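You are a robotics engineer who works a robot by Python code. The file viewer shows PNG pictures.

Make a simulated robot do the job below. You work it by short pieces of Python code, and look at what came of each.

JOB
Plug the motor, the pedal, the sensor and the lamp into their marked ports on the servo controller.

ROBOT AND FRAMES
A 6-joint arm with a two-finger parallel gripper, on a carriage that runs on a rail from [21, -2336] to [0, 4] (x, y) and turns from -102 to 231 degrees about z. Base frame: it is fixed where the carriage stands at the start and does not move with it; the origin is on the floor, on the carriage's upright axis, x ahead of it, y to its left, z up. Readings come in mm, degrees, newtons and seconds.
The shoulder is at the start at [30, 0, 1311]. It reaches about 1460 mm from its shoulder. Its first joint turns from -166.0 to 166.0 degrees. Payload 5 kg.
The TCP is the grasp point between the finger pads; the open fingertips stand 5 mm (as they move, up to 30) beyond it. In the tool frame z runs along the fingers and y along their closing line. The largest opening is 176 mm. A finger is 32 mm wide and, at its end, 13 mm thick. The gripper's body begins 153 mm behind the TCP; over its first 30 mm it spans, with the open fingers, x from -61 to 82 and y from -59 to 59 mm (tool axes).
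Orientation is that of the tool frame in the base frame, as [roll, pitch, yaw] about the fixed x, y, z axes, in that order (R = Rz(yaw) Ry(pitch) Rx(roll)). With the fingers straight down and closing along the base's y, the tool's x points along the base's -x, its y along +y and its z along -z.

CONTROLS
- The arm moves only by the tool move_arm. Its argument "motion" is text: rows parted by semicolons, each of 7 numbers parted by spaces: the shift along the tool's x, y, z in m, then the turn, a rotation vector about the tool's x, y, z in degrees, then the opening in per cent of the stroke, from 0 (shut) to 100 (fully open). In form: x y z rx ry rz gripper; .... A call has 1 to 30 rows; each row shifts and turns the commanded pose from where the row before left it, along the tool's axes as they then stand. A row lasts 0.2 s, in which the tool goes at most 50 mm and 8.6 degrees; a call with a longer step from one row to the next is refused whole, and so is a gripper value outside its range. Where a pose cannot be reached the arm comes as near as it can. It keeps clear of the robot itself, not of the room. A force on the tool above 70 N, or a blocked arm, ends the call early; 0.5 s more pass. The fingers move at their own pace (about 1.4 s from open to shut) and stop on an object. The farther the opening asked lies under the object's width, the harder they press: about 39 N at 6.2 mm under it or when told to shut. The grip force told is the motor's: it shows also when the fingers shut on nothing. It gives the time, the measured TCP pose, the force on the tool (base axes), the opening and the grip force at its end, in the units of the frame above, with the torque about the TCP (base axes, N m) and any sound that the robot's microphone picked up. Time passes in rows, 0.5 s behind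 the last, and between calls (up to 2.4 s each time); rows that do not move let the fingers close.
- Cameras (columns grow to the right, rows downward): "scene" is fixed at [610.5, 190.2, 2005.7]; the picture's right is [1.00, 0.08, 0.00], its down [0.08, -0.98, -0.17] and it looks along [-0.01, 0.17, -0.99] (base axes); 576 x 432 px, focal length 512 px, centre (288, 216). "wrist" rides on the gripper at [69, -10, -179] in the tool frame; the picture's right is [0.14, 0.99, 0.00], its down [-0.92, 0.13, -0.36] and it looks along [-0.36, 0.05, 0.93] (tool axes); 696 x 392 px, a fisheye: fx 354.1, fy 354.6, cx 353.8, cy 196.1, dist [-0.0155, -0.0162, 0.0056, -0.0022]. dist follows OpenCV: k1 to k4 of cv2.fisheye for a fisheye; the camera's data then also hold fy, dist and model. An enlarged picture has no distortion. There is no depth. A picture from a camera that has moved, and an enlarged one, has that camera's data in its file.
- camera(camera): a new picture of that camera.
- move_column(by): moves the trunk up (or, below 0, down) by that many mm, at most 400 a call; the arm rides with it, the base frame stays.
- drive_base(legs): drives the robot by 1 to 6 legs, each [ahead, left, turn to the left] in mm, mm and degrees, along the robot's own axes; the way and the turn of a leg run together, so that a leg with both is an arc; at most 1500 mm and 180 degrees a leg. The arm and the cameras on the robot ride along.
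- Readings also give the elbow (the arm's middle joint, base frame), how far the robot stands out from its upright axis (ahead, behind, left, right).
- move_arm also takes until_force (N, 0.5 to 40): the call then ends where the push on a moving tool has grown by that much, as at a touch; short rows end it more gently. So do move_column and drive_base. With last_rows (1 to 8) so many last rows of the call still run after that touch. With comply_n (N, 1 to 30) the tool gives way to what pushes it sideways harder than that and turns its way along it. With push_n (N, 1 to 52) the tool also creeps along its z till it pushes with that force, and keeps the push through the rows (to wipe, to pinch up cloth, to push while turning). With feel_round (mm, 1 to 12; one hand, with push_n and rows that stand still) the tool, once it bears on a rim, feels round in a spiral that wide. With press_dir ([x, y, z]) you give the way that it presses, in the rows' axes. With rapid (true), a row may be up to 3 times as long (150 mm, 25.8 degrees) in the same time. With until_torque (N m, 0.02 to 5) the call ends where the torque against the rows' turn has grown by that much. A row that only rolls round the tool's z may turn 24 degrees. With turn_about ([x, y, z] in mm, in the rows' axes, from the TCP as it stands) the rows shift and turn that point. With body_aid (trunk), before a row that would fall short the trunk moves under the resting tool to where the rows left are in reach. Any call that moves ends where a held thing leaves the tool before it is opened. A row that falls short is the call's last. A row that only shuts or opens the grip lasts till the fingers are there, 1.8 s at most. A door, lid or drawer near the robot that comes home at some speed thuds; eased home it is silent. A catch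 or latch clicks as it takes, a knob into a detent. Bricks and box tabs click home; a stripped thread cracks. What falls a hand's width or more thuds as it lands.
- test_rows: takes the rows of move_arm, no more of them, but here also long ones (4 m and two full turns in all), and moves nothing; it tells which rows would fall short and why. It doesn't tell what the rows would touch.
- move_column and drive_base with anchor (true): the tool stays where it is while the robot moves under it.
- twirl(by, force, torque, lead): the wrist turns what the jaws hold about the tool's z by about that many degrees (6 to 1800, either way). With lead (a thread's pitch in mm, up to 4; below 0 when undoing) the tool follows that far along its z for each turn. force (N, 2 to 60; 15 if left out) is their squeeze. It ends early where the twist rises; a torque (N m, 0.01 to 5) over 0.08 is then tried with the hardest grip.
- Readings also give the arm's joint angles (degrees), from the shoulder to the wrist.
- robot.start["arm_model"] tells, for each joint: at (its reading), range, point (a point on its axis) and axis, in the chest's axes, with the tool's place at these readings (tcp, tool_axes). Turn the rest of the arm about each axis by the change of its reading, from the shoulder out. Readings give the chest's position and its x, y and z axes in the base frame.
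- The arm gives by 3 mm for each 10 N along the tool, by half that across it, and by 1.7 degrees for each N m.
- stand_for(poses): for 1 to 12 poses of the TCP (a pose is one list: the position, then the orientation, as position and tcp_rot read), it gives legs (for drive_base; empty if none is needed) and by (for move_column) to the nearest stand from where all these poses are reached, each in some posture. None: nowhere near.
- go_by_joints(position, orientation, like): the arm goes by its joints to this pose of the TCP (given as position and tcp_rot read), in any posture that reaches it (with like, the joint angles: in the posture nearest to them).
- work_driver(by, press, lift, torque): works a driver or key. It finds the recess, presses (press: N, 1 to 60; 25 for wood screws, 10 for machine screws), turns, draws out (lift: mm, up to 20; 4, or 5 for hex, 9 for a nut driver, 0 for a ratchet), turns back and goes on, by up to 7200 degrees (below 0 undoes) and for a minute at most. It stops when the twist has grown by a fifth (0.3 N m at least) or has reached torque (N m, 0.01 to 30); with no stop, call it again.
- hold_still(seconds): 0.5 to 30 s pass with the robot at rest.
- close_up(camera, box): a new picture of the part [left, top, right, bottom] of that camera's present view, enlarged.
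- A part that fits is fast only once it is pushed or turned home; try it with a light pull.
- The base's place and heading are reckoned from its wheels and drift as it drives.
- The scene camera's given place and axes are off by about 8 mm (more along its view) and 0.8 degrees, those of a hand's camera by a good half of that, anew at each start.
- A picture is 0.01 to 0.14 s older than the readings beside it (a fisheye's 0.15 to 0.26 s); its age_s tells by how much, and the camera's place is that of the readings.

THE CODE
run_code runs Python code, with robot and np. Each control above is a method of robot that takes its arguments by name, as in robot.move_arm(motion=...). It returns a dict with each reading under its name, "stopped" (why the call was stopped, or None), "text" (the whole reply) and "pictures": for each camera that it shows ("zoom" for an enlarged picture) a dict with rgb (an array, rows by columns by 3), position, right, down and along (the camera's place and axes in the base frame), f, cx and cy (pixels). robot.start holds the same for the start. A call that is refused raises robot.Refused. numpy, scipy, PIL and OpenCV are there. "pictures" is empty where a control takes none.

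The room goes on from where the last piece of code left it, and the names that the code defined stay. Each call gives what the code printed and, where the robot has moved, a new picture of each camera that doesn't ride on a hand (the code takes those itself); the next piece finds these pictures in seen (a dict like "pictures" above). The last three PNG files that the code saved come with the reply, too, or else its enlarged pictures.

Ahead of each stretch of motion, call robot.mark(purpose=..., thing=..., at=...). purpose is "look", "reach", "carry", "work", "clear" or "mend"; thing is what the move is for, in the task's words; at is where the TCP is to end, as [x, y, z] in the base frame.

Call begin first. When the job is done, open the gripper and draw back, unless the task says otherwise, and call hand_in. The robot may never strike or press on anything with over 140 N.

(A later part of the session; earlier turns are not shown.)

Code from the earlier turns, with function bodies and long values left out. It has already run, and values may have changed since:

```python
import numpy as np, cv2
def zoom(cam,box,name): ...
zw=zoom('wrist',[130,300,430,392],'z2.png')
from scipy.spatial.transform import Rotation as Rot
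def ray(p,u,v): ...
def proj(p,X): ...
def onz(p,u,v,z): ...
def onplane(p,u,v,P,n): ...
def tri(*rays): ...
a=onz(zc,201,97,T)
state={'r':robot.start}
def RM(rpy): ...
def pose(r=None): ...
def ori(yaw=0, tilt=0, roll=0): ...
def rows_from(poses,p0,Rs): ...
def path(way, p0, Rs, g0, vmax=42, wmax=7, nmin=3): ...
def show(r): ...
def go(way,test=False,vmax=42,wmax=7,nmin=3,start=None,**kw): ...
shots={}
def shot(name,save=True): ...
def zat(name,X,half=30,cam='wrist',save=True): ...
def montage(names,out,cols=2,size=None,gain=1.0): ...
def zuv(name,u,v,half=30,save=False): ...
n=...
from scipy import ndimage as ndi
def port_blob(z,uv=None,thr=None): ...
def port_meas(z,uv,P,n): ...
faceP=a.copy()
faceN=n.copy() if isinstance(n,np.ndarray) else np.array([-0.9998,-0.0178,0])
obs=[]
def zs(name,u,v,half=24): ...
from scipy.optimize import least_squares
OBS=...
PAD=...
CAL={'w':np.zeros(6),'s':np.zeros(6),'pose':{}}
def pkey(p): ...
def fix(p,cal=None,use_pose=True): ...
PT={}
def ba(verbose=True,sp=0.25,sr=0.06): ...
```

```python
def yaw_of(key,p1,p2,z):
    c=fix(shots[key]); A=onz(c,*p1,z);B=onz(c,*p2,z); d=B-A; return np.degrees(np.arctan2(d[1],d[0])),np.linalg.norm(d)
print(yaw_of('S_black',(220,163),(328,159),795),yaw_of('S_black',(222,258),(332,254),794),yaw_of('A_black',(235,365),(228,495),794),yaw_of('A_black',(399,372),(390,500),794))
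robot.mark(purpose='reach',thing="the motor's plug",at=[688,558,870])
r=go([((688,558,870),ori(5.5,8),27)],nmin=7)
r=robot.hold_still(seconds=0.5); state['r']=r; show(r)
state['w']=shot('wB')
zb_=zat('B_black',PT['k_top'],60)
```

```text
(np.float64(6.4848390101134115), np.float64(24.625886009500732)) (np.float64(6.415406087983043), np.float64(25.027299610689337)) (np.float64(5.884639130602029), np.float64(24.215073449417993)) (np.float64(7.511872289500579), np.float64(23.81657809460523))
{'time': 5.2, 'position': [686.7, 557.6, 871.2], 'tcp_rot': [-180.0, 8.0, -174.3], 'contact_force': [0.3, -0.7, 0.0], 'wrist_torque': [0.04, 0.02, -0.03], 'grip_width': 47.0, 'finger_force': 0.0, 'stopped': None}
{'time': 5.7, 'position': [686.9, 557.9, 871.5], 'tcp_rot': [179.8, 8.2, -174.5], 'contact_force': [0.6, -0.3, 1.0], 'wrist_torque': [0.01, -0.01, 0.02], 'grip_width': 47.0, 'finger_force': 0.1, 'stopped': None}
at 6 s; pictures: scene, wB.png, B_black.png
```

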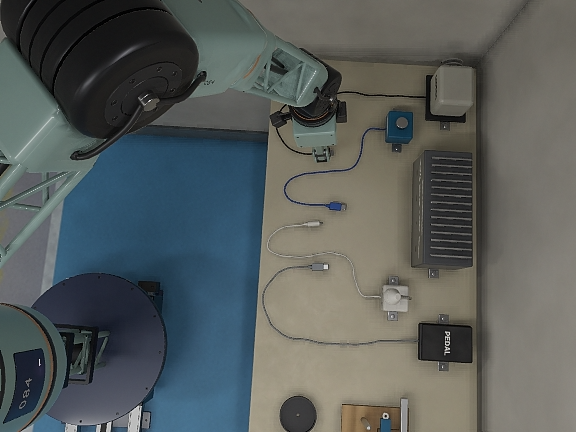

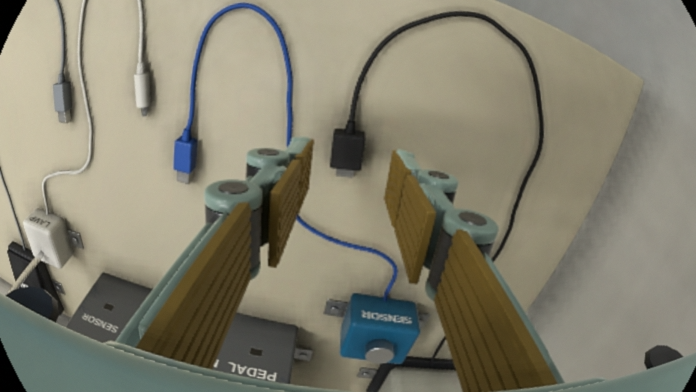

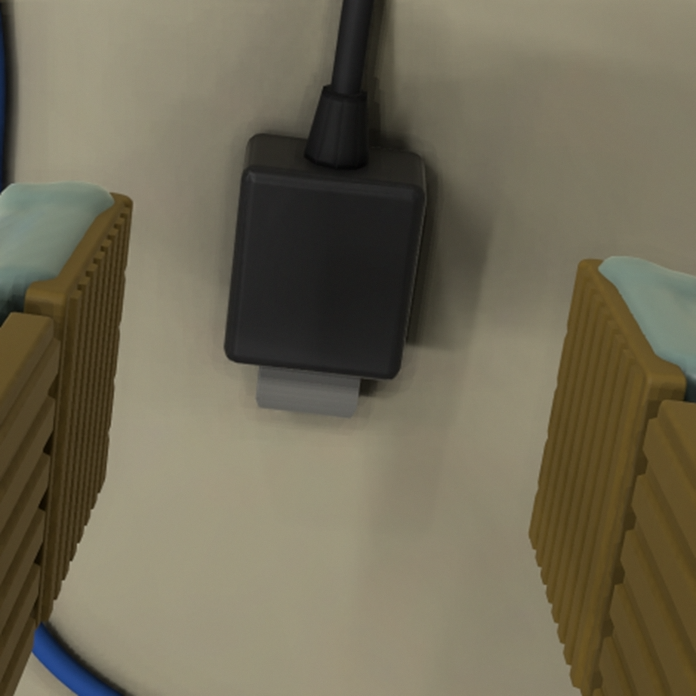

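```python
zuv('B_blue',185,155,40);zuv('B_white',143,88,40);zuv('B_grey',64,100,40);zuv('B_corner',630,85,30)
montage(['B_blue','B_white','B_grey','B_corner'],'m0.png',gain=1.3)
zuv('B_pp',256,352,24);zuv('B_ps',108,306,24);zuv('B_tab',336,308,24);zuv('B_f',350,200,80)
montage(['B_pp','B_ps','B_tab','B_f'],'m1.png',gain=1.5)
```

```text
at 6 s; pictures: m0.png, m1.png
```

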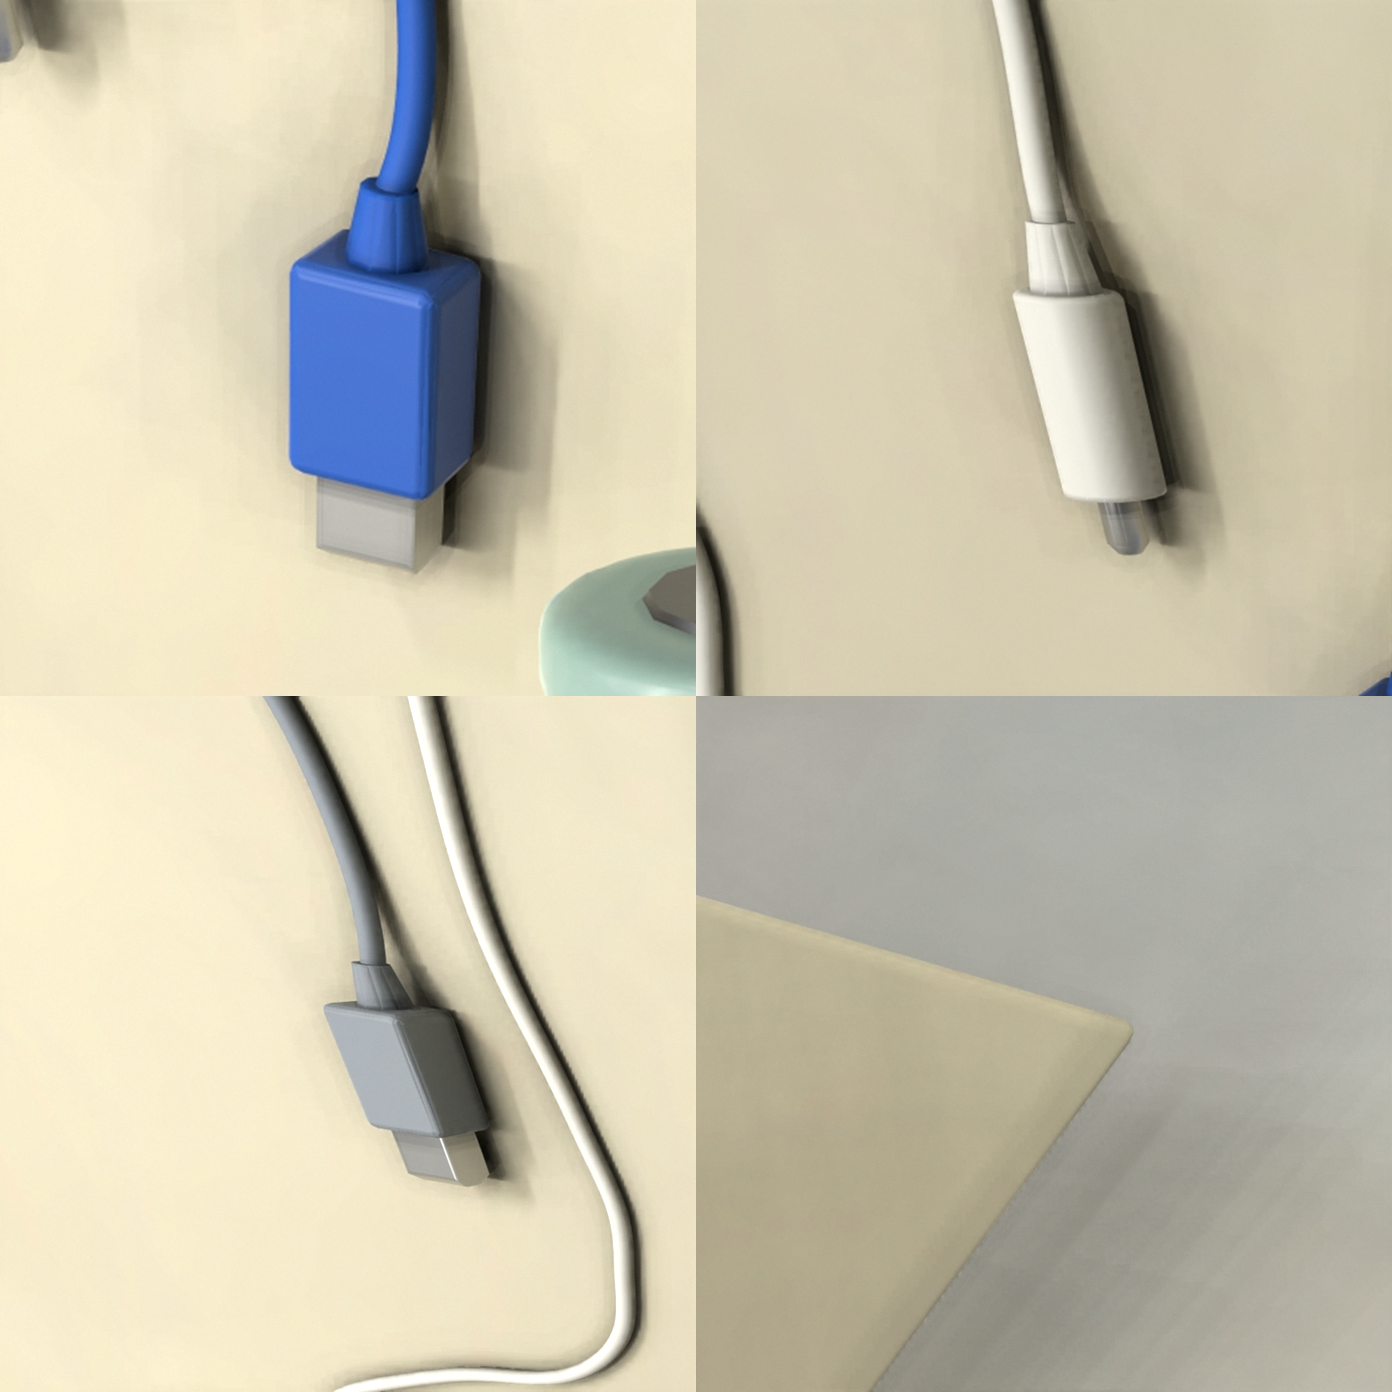

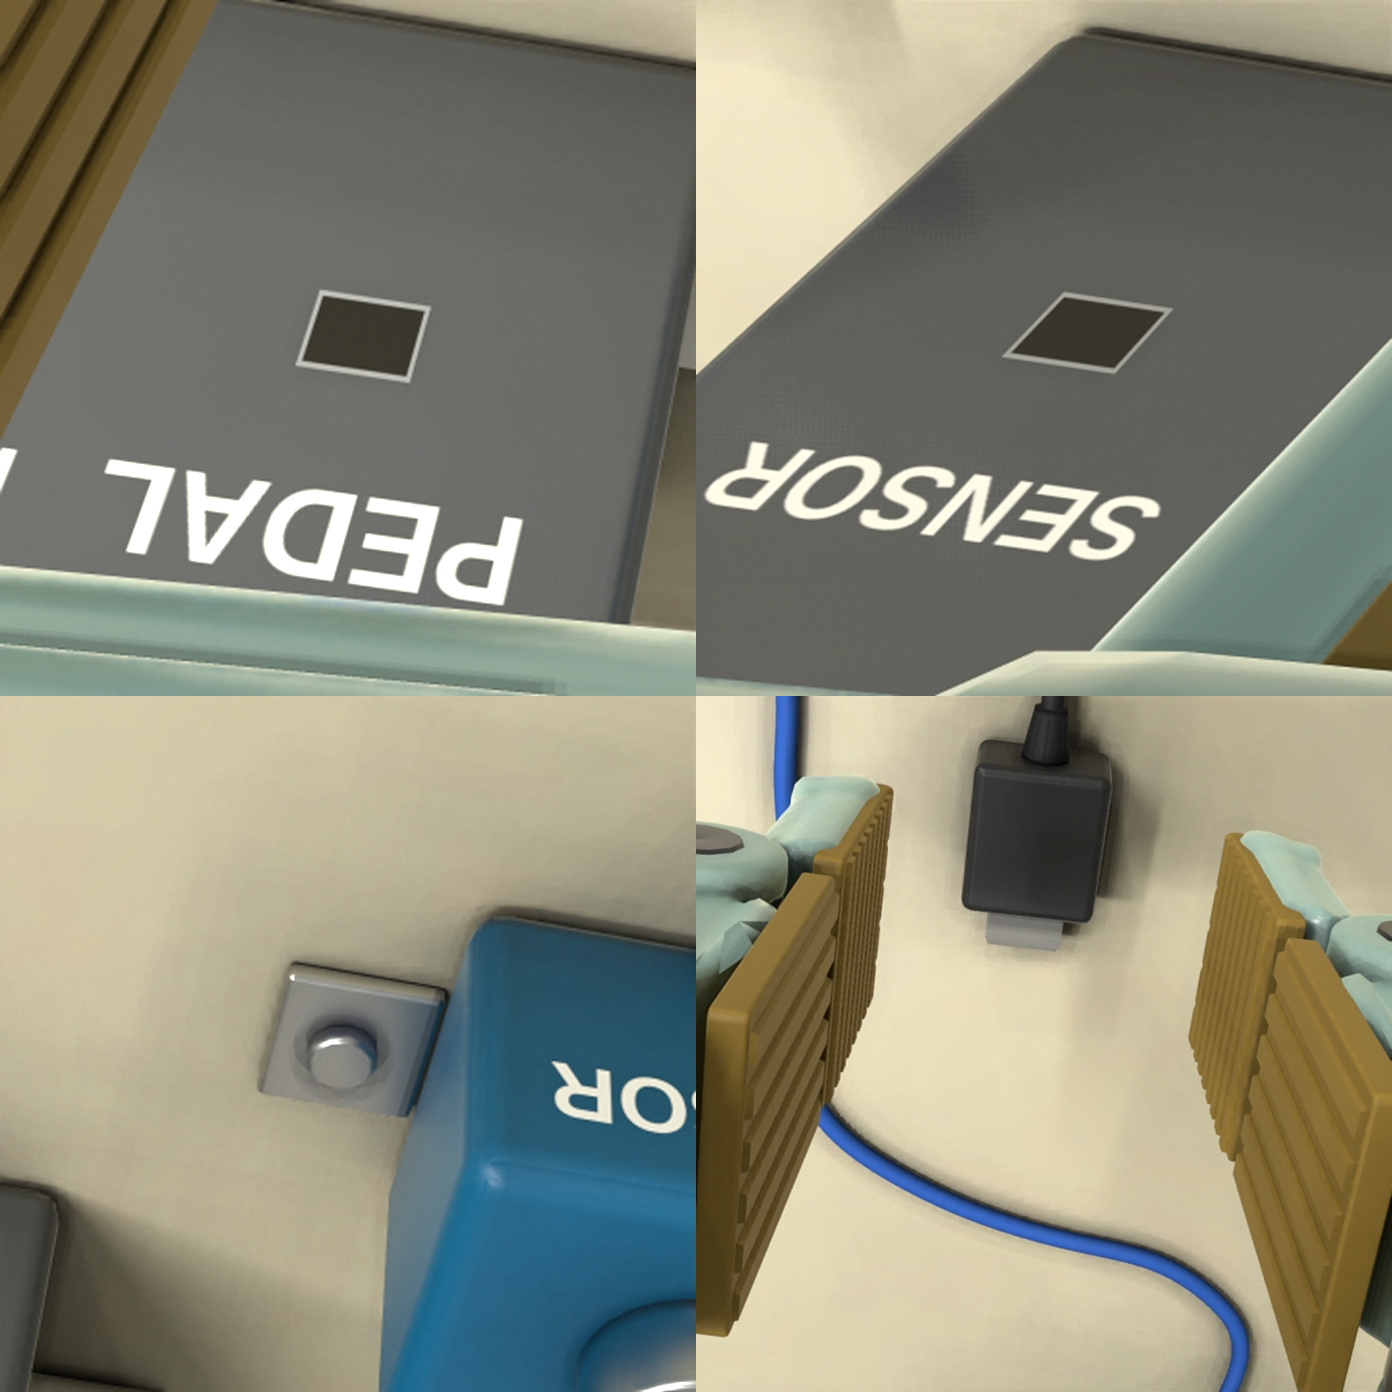

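```python
for nm,key,uv in [('pedal','B_pp',(363,336)),('sensor','B_ps',(392,333))]:
    c,X=port_meas(shots[key],uv,PT[nm],faceN); print(c,np.ptp(X,axis=0)); OBS.append((key,nm,c,0.7))
OBS+=[('B_black','k_top',(324,276),3),('B_black','k_boot',(346,92),3),('B_blue','b_top',(359,385),3),('B_blue','b_boot',(390,187),3),('B_blue','b_c-',(317,547),2),('B_blue','b_c+',(416,571),2),
('B_white','w_boot',(354,222),3),('B_grey','g_boot',(371,266),3),('B_corner','corner',(438,331),5),
('B_tab','screw',(341,365),2),('S_sens','screw',(261,360),2),('A_pp','screw2',(614,312),100)][:-1]
ba()
t,R=pose()
cB=fix(shots['B_black'],use_pose=False)
for uv,y in [((132,197),-23.6),((105,485),-23.6),((582,262),23.6),((529,535),23.6),((64,293),-23.6),((46,620),-23.6),((654,381),23.6)]:
    o,d=ray(cB,*uv); o=R.T@(o-t); d=R.T@d
    sx=15.8 if uv[1]<400 else -15.8
    print(uv,'by y',o+d*(y-o[1])/d[1],'by x',o+d*(sx-o[0])/d[0])
```

```text
(np.float64(364.0315600287563), np.float64(336.16153846153844)) [ 0.24 13.43  9.3 ]
(np.float64(392.4619565217391), np.float64(332.83757763975154)) [ 0.24 13.54  9.33]
wrist [-6.67  3.79 -1.2   0.06  0.29  0.04] [0.84 0.58 2.13 0.15 0.19 0.09]
scene [  8.35   4.99 -13.73  -0.1   -0.67  -0.61]
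pads [[ 16.    88.93   1.27]
 [ 15.8   90.3  -39.54]] cost 27.729167999374358
b_boot [708.2  429.05 795.46] [0.99 0.68 2.05]
b_c+ [755.44 432.8  798.9 ] [1.1  0.67 2.09]
b_c- [754.99 421.19 799.14] [1.09 0.7  2.08]
b_top [730.9  427.68 800.88] [1.04 0.68 2.07]
corner [557.2  806.17 781.65] [1.09 1.68 2.74]
g_boot [674.25 280.38 796.04] [1.08 1.21 2.12]
k_boot [675.36 555.24 796.11] [0.92 0.45 2.08]
k_top [697.84 557.75 802.02] [0.96 0.46 2.08]
lamp [913.89 394.12 837.69] [1.61 0.85 2.35]
motor [913.51 453.21 837.43] [1.59 0.71 2.32]
pedal [913.14 512.22 837.05] [1.58 0.61 2.3 ]
screw [873.59 583.56 792.48] [1.59 0.71 2.41]
sensor [914.48 335.   837.89] [1.64 1.04 2.38]
w_boot [658.69 380.24 795.08] [0.95 0.82 1.99]
(132, 197) by y [ 15.62 -23.6   28.95] by x [ 15.8  -23.53  28.12]
(105, 485) by y [-18.1  -23.6   31.29] by x [-15.8  -23.09  25.24]
(582, 262) by y [17.36 23.6  19.72] by x [15.8  24.63 26.68]
(529, 535) by y [-13.86  23.6   21.78] by x [-15.8   24.35  26.92]
(64, 293) by y [ 19.3  -23.6  -25.52] by x [ 15.8  -25.05 -12.91]
(46, 620) by y [-13.39 -23.6  -16.89] by x [-15.8  -24.17 -11.68]
(654, 381) by y [ 19.88  23.6  -30.03] by x [ 15.8   26.44 -15.55]
at 6 s; pictures: none, as the robot has not moved
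```

```python
print(CAL['pose'])
ba(sp=0.4,sr=0.13)
print(CAL['pose'])
print(state['r']['text'])
print(yaw_of('B_black',(241,180),(226,350),800),yaw_of('B_black',(422,198),(402,365),800),yaw_of('B_black',(250,169),(414,185),800),yaw_of('B_black',(235,364),(394,380),800))
```

```text
{(np.float64(150.6), np.float64(621.4), np.float64(1075.9)): array([ 0.02,  0.02,  0.03,  0.01, -0.02,  0.  ]), (np.float64(590.1), np.float64(530.8), np.float64(939.5)): array([-0.17, -0.16, -0.27, -0.03,  0.36,  0.  ]), (np.float64(686.9), np.float64(557.9), np.float64(871.5)): array([ 0.13,  0.13,  0.23,  0.01, -0.14, -0.  ])}
wrist [-6.49  3.33  0.37 -0.07  0.15  0.01] [0.82 0.71 2.1  0.18 0.2  0.09]
scene [  7.81   4.09 -14.24  -0.06  -0.75  -0.57]
pads [[ 15.95  88.62   2.02]
 [ 15.78  90.12 -38.43]] cost 17.787177604333166
b_boot [709.21 429.27 793.91] [1.2  0.8  2.29]
b_c+ [756.47 433.05 797.46] [1.36 0.8  2.32]
b_c- [756.04 421.43 797.67] [1.35 0.84 2.32]
b_top [731.92 427.9  799.37] [1.27 0.81 2.3 ]
corner [557.85 806.4  780.61] [1.23 1.81 2.83]
g_boot [675.42 280.42 794.04] [1.29 1.44 2.39]
k_boot [676.19 555.47 794.83] [1.08 0.55 2.33]
k_top [698.68 558.   800.75] [1.15 0.57 2.32]
lamp [915.08 394.4  836.52] [2.05 1.04 2.54]
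motor [914.64 453.53 836.35] [2.01 0.88 2.51]
pedal [914.21 512.58 836.13] [1.99 0.79 2.48]
screw [874.6  584.03 791.64] [1.93 0.91 2.65]
sensor [915.71 335.21 836.63] [2.09 1.26 2.58]
w_boot [659.73 380.38 793.31] [1.12 0.98 2.24]
{(np.float64(150.6), np.float64(621.4), np.float64(1075.9)): array([ 0.04,  0.01,  0.05,  0.02, -0.06, -0.  ]), (np.float64(590.1), np.float64(530.8), np.float64(939.5)): array([-0.33, -0.19, -0.32, -0.05,  0.39, -0.02]), (np.float64(686.9), np.float64(557.9), np.float64(871.5)): array([ 0.24,  0.16,  0.28,  0.01, -0.21,  0.02])}
time: 5.7
position: [686.9, 557.9, 871.5]
tcp_rot: [179.8, 8.2, -174.5]
contact_force: [0.6, -0.3, 1.0]
mean force: [-0.05, -0.27, 0.08]
wrist_torque: [0.01, -0.01, 0.02]
grip_width: 47.0
finger_force: 0.1
joint angles: [-42.2, 59.2, 0.0, 95.4, -14.5, 19.3, 50.1]
elbow: [463.3, 388.8, 1602.3]
trunk travel left (down, up): [-278.0, 72.0]
robot x, y, heading: [1.1, 0.4, 0.1]
stands out: [726.0, 247.0, 623.0, 2567.0]
chest position: [1.1, 0.2, 1311.9]
chest axes: [[1.0, 0.0, 0.0], [0.0, 1.0, 0.0], [0.0, 0.0, 1.0]]
(np.float64(7.005079315417152), np.float64(23.719518950906917)) (np.float64(7.879074067511324), np.float64(23.430290837658934)) (np.float64(97.9350162524448), np.float64(20.78054630881538)) (np.float64(97.5343711600568), np.float64(21.23056169766305))
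at 6 s; pictures: none, as the robot has not moved
```

```python
def axis(yaw): return np.array([np.cos(np.radians(yaw)),np.sin(np.radians(yaw)),0])
yk=7.0
G=PT['k_top']+axis(yk)*(-8.9); G[2]=820.4; print(G)
robot.mark(purpose='reach',thing="the motor's plug",at=[float(v) for v in G])
r=go([(G+[0,0,7],ori(yk,8),24)],vmax=18)
p_,R_=state['cmd']
ps=[(p_-[0,0,k+1],R_,24) for k in range(13)]
r=robot.move_arm(motion=rows_from(ps,p_,R_),until_force=2.5); state['r']=r; print(r['text'])
state['w']=shot('wC')
zuv('C_black',350,180,70,True);
```

```text
[689.85 556.91 820.4 ]
{'time': 7.7, 'position': [690.0, 557.2, 827.0], 'tcp_rot': [-179.9, 8.1, -172.9], 'contact_force': [0.4, -0.1, 0.4], 'wrist_torque': [-0.02, 0.0, 0.01], 'grip_width': 42.6, 'finger_force': 0.0, 'stopped': None}
time: 10.7
position: [691.6, 557.2, 814.4]
tcp_rot: [-179.9, 8.1, -172.9]
contact_force: [0.9, -0.5, -0.3]
wrist_torque: [-0.02, -0.01, 0.03]
grip_width: 42.6
finger_force: 0.1
joint angles: [-41.9, 63.6, 0.0, 93.4, -16.3, 17.0, 50.0]
elbow: [477.7, 401.2, 1560.6]
joints allow a turn about the tool's z of: [120.0, -220.0]
trunk travel left (down, up): [-278.0, 72.0]
robot x, y, heading: [1.1, 0.4, 0.1]
stands out: [731.0, 247.0, 622.0, 2567.0]
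chest position: [1.1, 0.2, 1311.9]
chest axes: [[1.0, 0.0, 0.0], [0.0, 1.0, 0.0], [0.0, 0.0, 1.0]]
at 11 s; pictures: scene, wC.png, C_black.png
```

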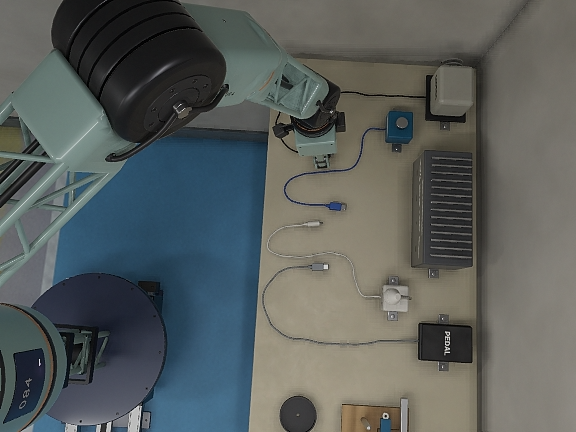

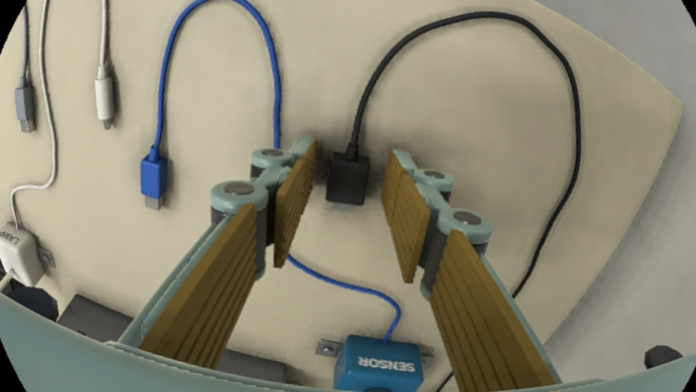

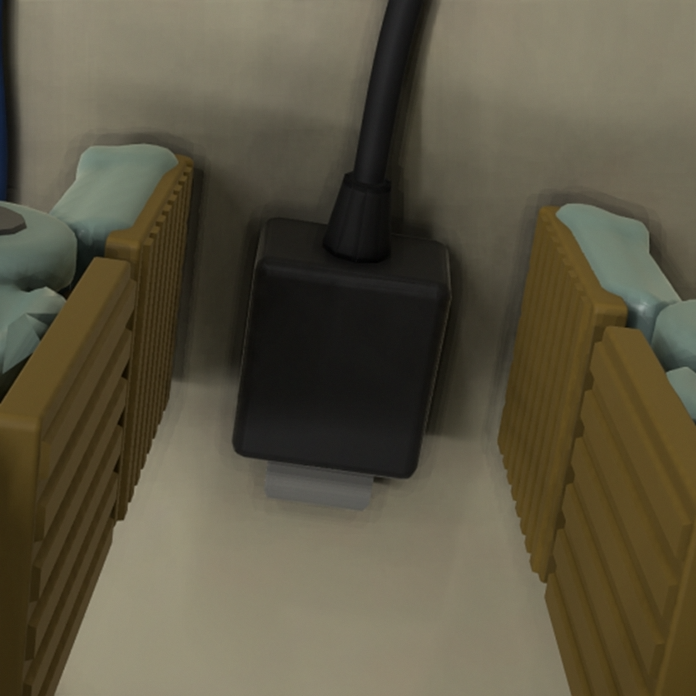

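```python
zuv('C_blue',153,178,40);zuv('C_white',105,97,40);zuv('C_grey',25,105,40);zuv('C_tab',328,349,24)
montage(['C_blue','C_white','C_grey','C_tab'],'m0.png',gain=1.3)
```

```text
Traceback (most recent call last):
  File "code18", line 2, in <module>
    zuv('C_blue',153,178,40);zuv('C_white',105,97,40);zuv('C_grey',25,105,40);zuv('C_tab',328,349,24)
                                                      ~~~^^^^^^^^^^^^^^^^^^^^
  File "code9", line 9, in zuv
    z=robot.close_up(camera='wrist',box=[float(u-half),float(v-half),float(u+half),float(v+half)])['pictures']['zoom']; z['tcp']=pose(); shots[name]=z
      ~~~~~~~~~~~~~~^^^^^^^^^^^^^^^^^^^^^^^^^^^^^^^^^^^^^^^^^^^^^^^^^^^^^^^^^^^^^^^^^^^^^^^^^^^^^^
Refused: -15.0 is not a number from 0 to 696
at 11 s; pictures: 056_zoom.png, 057_zoom.png
```

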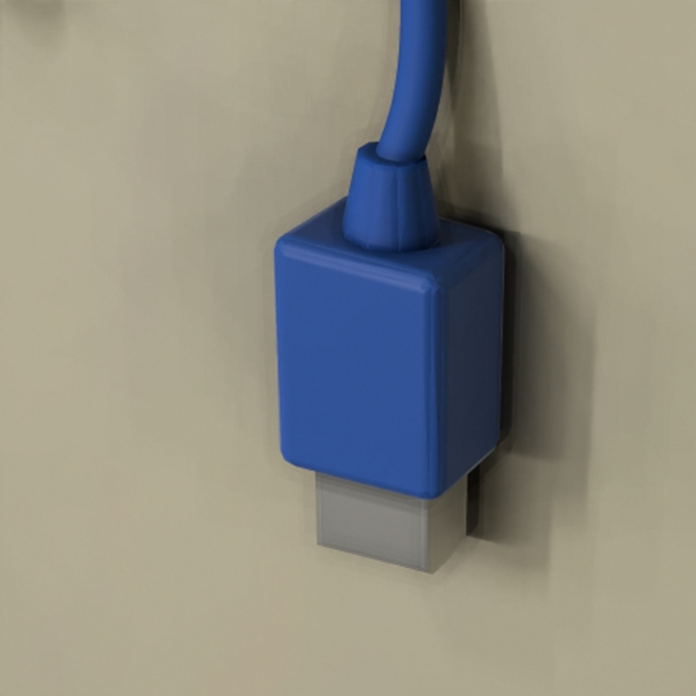

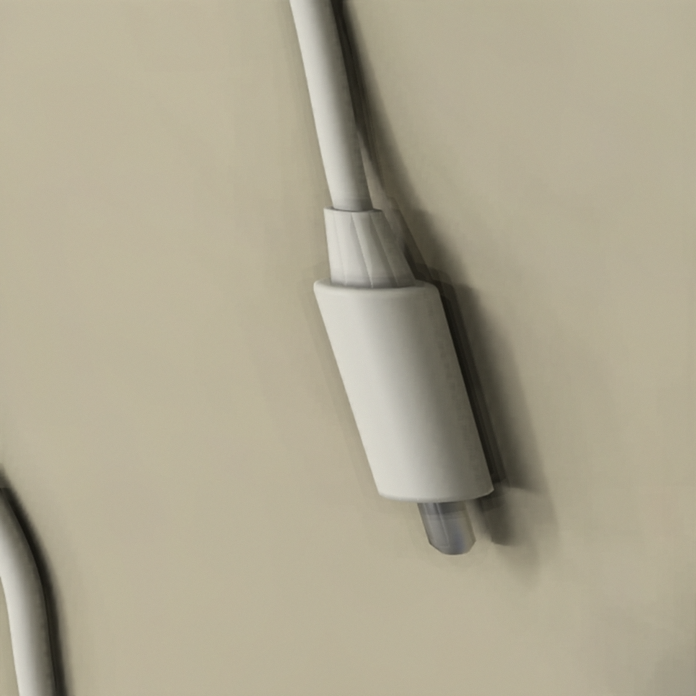

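```python
zuv('C_grey',25,105,25);zuv('C_tab',328,349,24)
montage(['C_grey','C_tab'],'m0.png',gain=1.3)
OBS+=[('C_black','k_top',(342,368),3),('C_black','k_boot',(367,179),3),('C_blue','b_top',(354,372),3),('C_blue','b_boot',(393,152),3),('C_blue','b_c-',(317,544),2),('C_blue','b_c+',(429,573),2),('C_white','w_boot',(354,208),3)]
ba(sp=0.4,sr=0.13);print(list(CAL['pose'].values()))
```

```text
wrist [-7.17  3.08 -1.25 -0.13  0.43 -0.02] [0.84 0.64 2.19 0.16 0.2  0.09]
scene [10.16  2.   -9.04 -0.04 -0.61 -0.52]
pads [[ 15.98  88.88   1.23]
 [ 15.75  90.13 -39.76]] cost 26.01212682125745
b_boot [708.79 428.93 792.61] [1.06 0.72 2.34]
b_c+ [756.49 432.83 796.04] [1.22 0.71 2.38]
b_c- [755.99 421.13 796.21] [1.21 0.75 2.37]
b_top [731.59 427.55 798.31] [1.13 0.73 2.35]
corner [556.19 807.02 781.86] [1.14 1.8  2.93]
g_boot [674.98 279.28 792.98] [1.16 1.34 2.44]
k_boot [675.47 555.65 794.  ] [0.97 0.44 2.43]
k_top [698.1  558.38 799.56] [1.05 0.45 2.43]
lamp [916.04 394.11 834.4 ] [1.85 0.94 2.6 ]
motor [915.53 453.56 834.3 ] [1.82 0.77 2.58]
pedal [915.05 512.92 834.18] [1.81 0.66 2.56]
screw [875.02 584.8  789.67] [1.79 0.75 2.71]
sensor [916.75 334.61 834.42] [1.89 1.15 2.63]
w_boot [659.16 379.74 792.2 ] [0.99 0.9  2.3 ]
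[array([ 0.06,  0.03,  0.07,  0.04, -0.09,  0.  ]), array([-0.61, -0.24, -0.35, -0.03,  0.44,  0.01]), array([-0.05,  0.43, -0.3 ,  0.08, -0.12,  0.05]), array([ 0.54, -0.18,  0.73, -0.1 , -0.01, -0.04])]
at 11 s; pictures: m0.png
```

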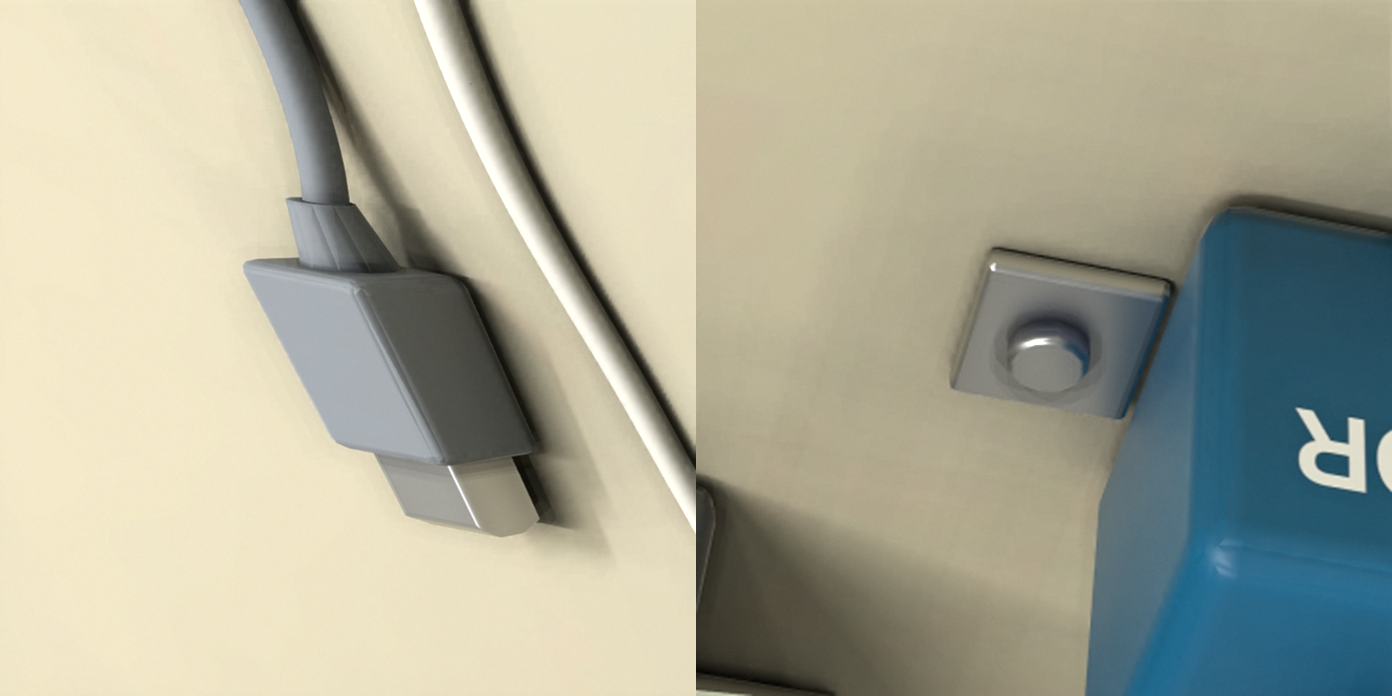

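```python
OBS+=[('C_tab','screw',(351,364),2),('C_grey','g_boot',(322,201),3)]
p_,R_=pose()
cC=fix(shots['C_black'],use_pose=False)
for uv in [(193,159),(172,385),(543,208),(499,440)]:
    o,d=ray(cC,*uv); o=R_.T@(o-p_); d=R_.T@d
    sx=15.8 if uv[1]<300 else -15.8
    print(uv,'by x',o+d*(sx-o[0])/d[0])
Rg=ori(yk,8)
ps=[(p_-[0,0,0.8*(k+1)],R_,24) for k in range(10)]
r=robot.move_arm(motion=rows_from(ps,p_,R_),until_force=2.5); state['r']=r; print(r['text'])
state['w']=shot('wD',False)
zuv('D_black',350,180,70,True);
```

```text
(193, 159) by x [ 15.8  -21.21  33.65]
(172, 385) by x [-15.8  -20.97  36.28]
(543, 208) by x [15.8  23.92 33.62]
(499, 440) by x [-15.8   23.45  31.77]
time: 12.4
position: [692.5, 558.4, 813.0]
tcp_rot: [-179.9, 8.1, -172.9]
contact_force: [-0.2, 0.4, 0.0]
wrist_torque: [-0.01, -0.03, 0.0]
grip_width: 42.3
finger_force: 0.1
joint angles: [-41.9, 63.8, 0.0, 93.4, -16.3, 16.9, 50.1]
elbow: [478.9, 406.5, 1554.7]
joints allow a turn about the tool's z of: [120.0, -220.0]
trunk travel left (down, up): [-278.0, 72.0]
robot x, y, heading: [1.1, 0.4, 0.1]
stands out: [731.0, 247.0, 621.0, 2567.0]
chest position: [1.1, 0.1, 1311.9]
chest axes: [[1.0, 0.0, 0.0], [0.0, 1.0, 0.0], [0.0, 0.0, 1.0]]
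stopped in row 6: the force on the tool changed by as much as was asked; the commanded pose now lies on the row's line, as far along as the tool got
at 12 s; pictures: scene, D_black.png
```

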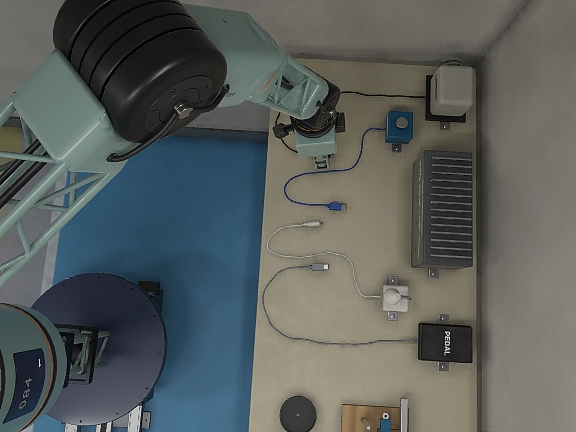

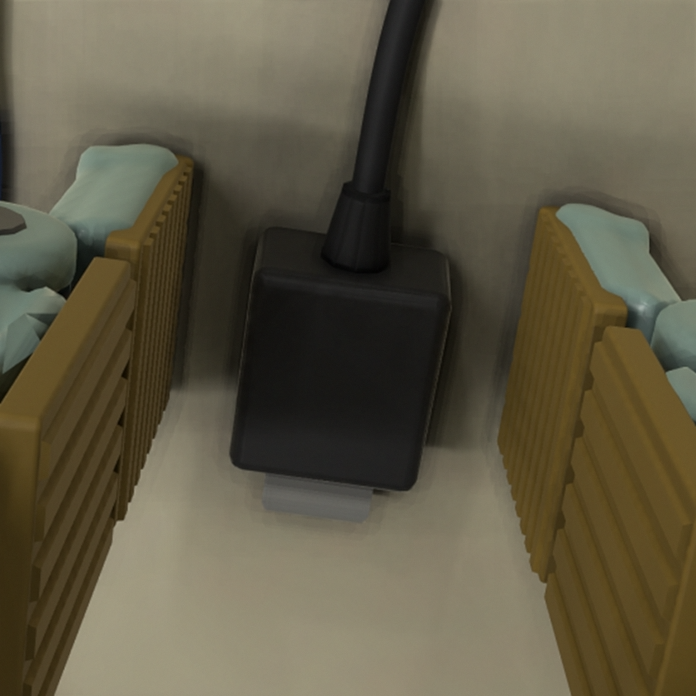

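```python
OBS+=[('D_black','k_top',(340,380),3),('D_black','k_boot',(366,189),3)]
EXTRA=[]
import inspect
def ba(verbose=True,sp=0.6,sr=0.15,only=None):
    names=sorted({o[1] for o in OBS}); keys=sorted({pkey(shots[o[0]]) for o in OBS if 'tcp' in shots[o[0]]})
    X0=[PT[nm] if nm in PT else tri(*[ray(fix(shots[o[0]]),*o[2]) for o in OBS if o[1]==nm])[0] for nm in names]
    x0=np.concatenate([CAL['w'],CAL['s'],[16,88,5,16,88,-28],np.zeros(6*len(keys)),np.ravel(X0)])
    def unpack(x):
        cal={'w':x[:6],'s':x[6:12],'pose':{k:x[18+6*i:24+6*i] for i,k in enumerate(keys)}}
        return cal,x[12:18].reshape(2,3),dict(zip(names,x[18+6*len(keys):].reshape(-1,3)))
    def res(x,parts=False):
        cal,pd,P=unpack(x); cams={}; R_=[]
        for k,nm,uv,s in OBS:
            if k not in cams: cams[k]=fix(shots[k],cal)
            R_.append((proj(cams[k],P[nm])[0]-uv)/s)
        for k,sx,sy,l,uv in PAD:
            t,R=shots[k]['tcp']; R_.append((proj(fix(shots[k],cal,False),t+R@(pd[l]*[sx,sy,1]))[0]-uv)/4)
        if parts: return R_
        R_+=[x[:3]/3.5,x[3:6]/0.4,x[6:9]/[6,6,12],x[9:12]/0.7,(pd[:,0]-15.7)/0.7,(pd[:,1]-88.3)/1.0,[(pd[0,2]-4.5)/1.5]]
        for f in EXTRA: R_.append(np.atleast_1d(f(P,cal)))
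        for k in keys: R_+=[cal['pose'][k][:3]/sp,cal['pose'][k][3:]/sr]
        return np.concatenate(R_)
    s=least_squares(res,x0,loss='soft_l1',f_scale=2)
    cal,pd,P=unpack(s.x); CAL.update(cal); PT.update(P)
    C=np.linalg.inv(s.jac.T@s.jac); sd=np.sqrt(np.diag(C))
    if verbose:
        print('wrist',cal['w'],sd[:6]);print('scene',cal['s']);print('pads',pd.ravel(), 'cost',s.cost)
        for i,nm in enumerate(names):
            if only is None or nm in only: print(nm,P[nm],sd[18+6*len(keys)+3*i:][:3])
        for k in keys: print(np.array(k),cal['pose'][k])
        for o,e in zip(OBS+PAD,res(s.x,True)):
            if np.abs(e).max()>1.5: print('res',o,e)
EXTRA.append(lambda P,c:(P['k_boot'][2]-789)/1.0)
ba()
def intool(key,X):
    t,R=shots[key]['tcp']; e=CAL['pose'].get(pkey(shots[key]),np.zeros(6))
    return (Rot.from_rotvec(e[3:],degrees=True).as_matrix()@R).T@(np.array(X)-t-e[:3])
print('k_top in tool',intool('D_black',PT['k_top']),'boot',intool('D_black',PT['k_boot']))
p_,R_=pose(); cC=fix(shots['D_black'],use_pose=False)
for uv in [(193,159),(172,385),(543,208),(499,440)]:
    o,d=ray(cC,*uv); o=R_.T@(o-p_); d=R_.T@d; print(o+d*(28-o[2])/d[2])
```

```text
wrist [-7.23  2.97  1.48 -0.16  0.38 -0.03] [0.77 0.67 1.5  0.17 0.2  0.09]
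scene [ 9.    1.92 -6.49 -0.12 -0.7  -0.54]
pads [ 15.93  88.59   3.28  15.72  89.89 -37.46] cost 23.197755118358337
b_boot [710.19 428.33 788.48] [0.93 0.77 1.42]
b_c+ [758.18 432.27 791.95] [1.08 0.76 1.42]
b_c- [757.67 420.5  792.13] [1.07 0.8  1.41]
b_top [733.12 426.95 794.23] [0.99 0.77 1.41]
corner [556.95 807.68 778.32] [1.14 1.85 2.41]
g_boot [676.17 277.9  788.74] [1.04 1.43 1.6 ]
k_boot [676.84 555.81 789.32] [0.72 0.43 0.95]
k_top [699.49 558.58 795.15] [0.91 0.45 1.52]
lamp [918.55 393.36 830.67] [1.73 1.01 1.59]
motor [918.04 453.13 830.56] [1.7  0.82 1.54]
pedal [917.55 512.81 830.43] [1.68 0.7  1.51]
screw [877.44 584.98 785.5 ] [1.64 0.74 1.63]
sensor [919.25 333.54 830.71] [1.78 1.24 1.65]
w_boot [660.25 378.89 788.09] [0.88 0.96 1.44]
[ 150.6  621.4 1075.9] [ 0.1   0.06  0.12  0.04 -0.09  0.01]
[590.1 530.8 939.5] [-1.8  -0.38 -0.62 -0.05  0.41 -0.  ]
[686.9 557.9 871.5] [ 0.09  0.4  -0.53  0.04 -0.13  0.03]
[691.6 557.2 814.4] [ 0.5  -0.17  0.8  -0.04  0.   -0.  ]
[692.5 558.4 813. ] [ 0.29  0.07  0.16  0.   -0.01 -0.01]
k_top in tool [-4.06 -0.68 18.77] boot [19.35 -0.63 21.32]
[ 18.55 -21.82  28.  ]
[-10.78 -21.42  28.  ]
[18.53 21.37 28.  ]
[-12.37  21.16  28.  ]
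at 12 s; pictures: none, as the robot has not moved
```

```python
p_,R_=pose(); R_=ori(7.0,8); p_=np.array([691.6,557.7,813.0])
q=p_+axis(7)*1.2+[0,-0.4,2.4]
robot.mark(purpose='reach',thing="the motor's plug",at=[float(v) for v in q])
r=robot.move_arm(motion=rows_from([(q,R_,24),(q,R_,0),(q,R_,0)],p_,R_)); state['r']=r; state['g']=0; state['cmd']=(q,R_); print(r['text'])
state['w']=shot('wE',False)
zuv('E_black',350,180,50,True);
```

```text
time: 13.4
position: [692.4, 557.4, 812.7]
tcp_rot: [-179.9, 8.1, -172.8]
contact_force: [1.1, -0.2, 0.4]
mean force: [-0.15, -0.12, 0.15]
wrist_torque: [-0.02, 0.0, -0.04]
grip_width: 24.1
finger_force: 38.7
joint angles: [-41.9, 63.6, 0.0, 93.3, -16.2, 17.1, 49.8]
elbow: [478.7, 402.9, 1561.8]
joints allow a turn about the tool's z of: [120.0, -220.0]
trunk travel left (down, up): [-278.0, 72.0]
robot x, y, heading: [1.1, 0.4, 0.1]
stands out: [732.0, 247.0, 622.0, 2567.0]
chest position: [1.1, 0.1, 1311.9]
chest axes: [[1.0, 0.0, 0.0], [0.0, 1.0, 0.0], [0.0, 0.0, 1.0]]
at 13 s; pictures: scene, E_black.png
```

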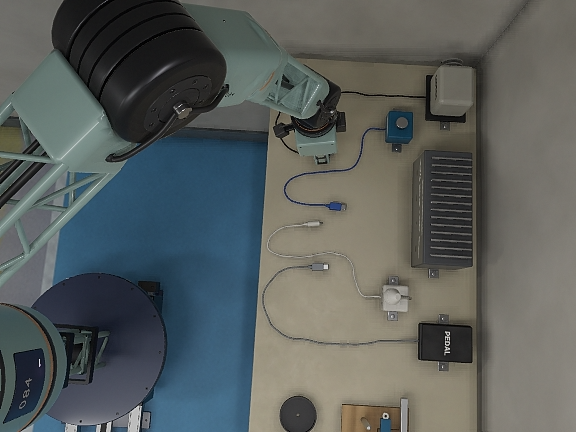

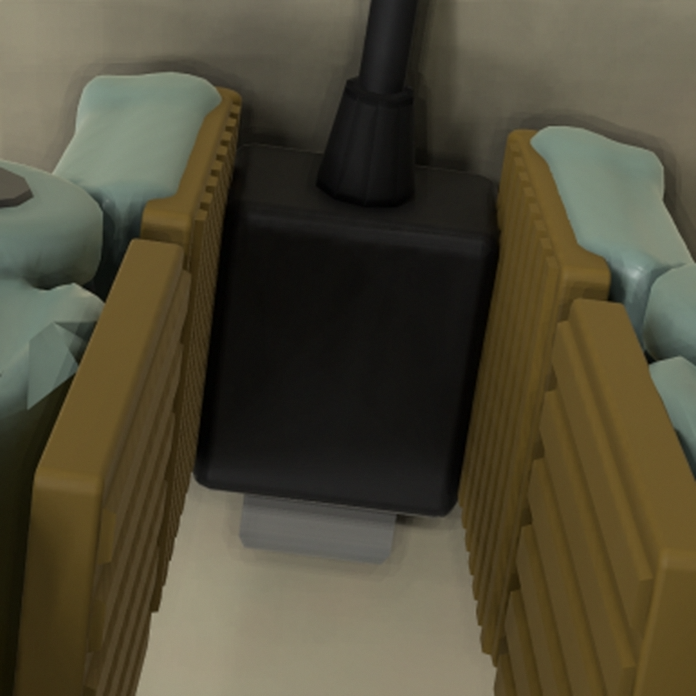

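```python
YAW=0.5
pre=np.array([874.5,452.7,856.7])
robot.mark(purpose='carry',thing="the motor's plug",at=[float(v) for v in pre])
p_,R_=state['cmd']
r=go([(p_+[8,-2,35],ori(6,8),0),(np.array([820,468,868]),ori(1.5,8),0),(pre-[18,0,-1],ori(YAW,8),0),(pre,ori(YAW,8),0)],start=state['cmd'],vmax=28)
print(r['text'])
state['w']=shot('wF')
zuv('F_z',345,215,50,True);
```

```text
{'time': 16.1, 'position': [876.5, 453.1, 855.7], 'tcp_rot': [-179.6, 8.2, -179.1], 'contact_force': [-0.4, 0.0, -0.7], 'wrist_torque': [0.02, -0.03, 0.03], 'grip_width': 24.1, 'finger_force': 39.1, 'stopped': None}
time: 16.1
position: [876.5, 453.1, 855.7]
tcp_rot: [-179.6, 8.2, -179.1]
contact_force: [-0.4, 0.0, -0.7]
wrist_torque: [0.02, -0.03, 0.03]
grip_width: 24.1
finger_force: 39.1
joint angles: [-29.7, 65.3, 0.0, 79.3, -9.0, 28.7, 36.5]
elbow: [556.8, 299.2, 1541.3]
joints allow a turn about the tool's z of: [130.0, -210.0]
trunk travel left (down, up): [-278.0, 72.0]
robot x, y, heading: [1.1, 0.4, 0.1]
stands out: [912.0, 247.0, 524.0, 2567.0]
chest position: [1.2, 0.2, 1311.9]
chest axes: [[1.0, 0.0, -0.0001], [0.0, 1.0, 0.0], [0.0001, 0.0, 1.0]]
at 16 s; pictures: scene, wF.png, F_z.png
```

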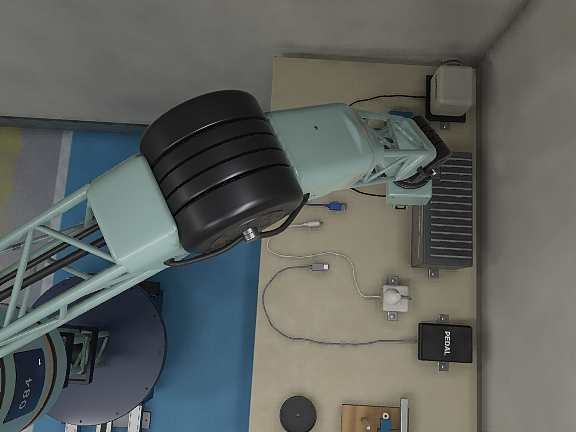

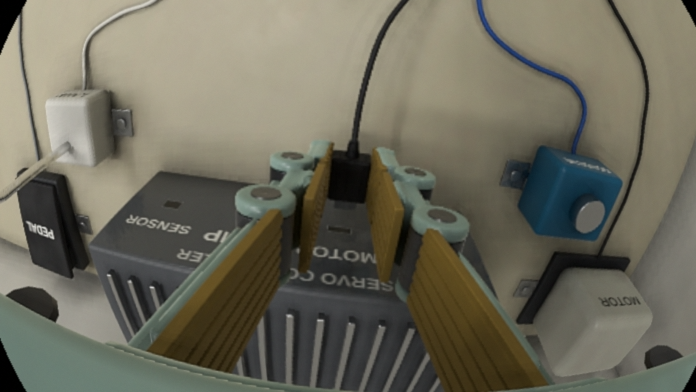

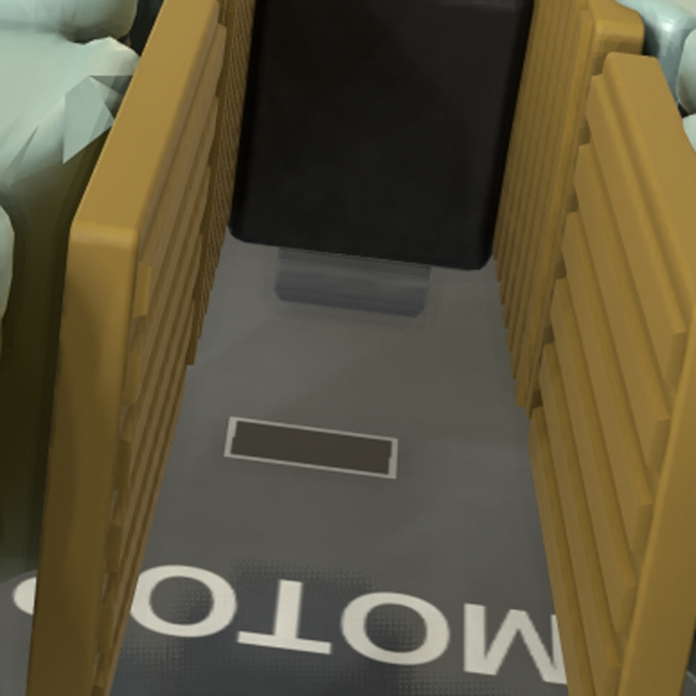

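```python
zuv('F_p',342,220,24);zuv('F_ps',172,204,24);zuv('F_tab',515,175,24);zuv('F_black',350,180,50)
montage(['F_p','F_ps','F_tab','F_black'],'m0.png',gain=1.6)
```

```text
at 16 s; pictures: m0.png
```

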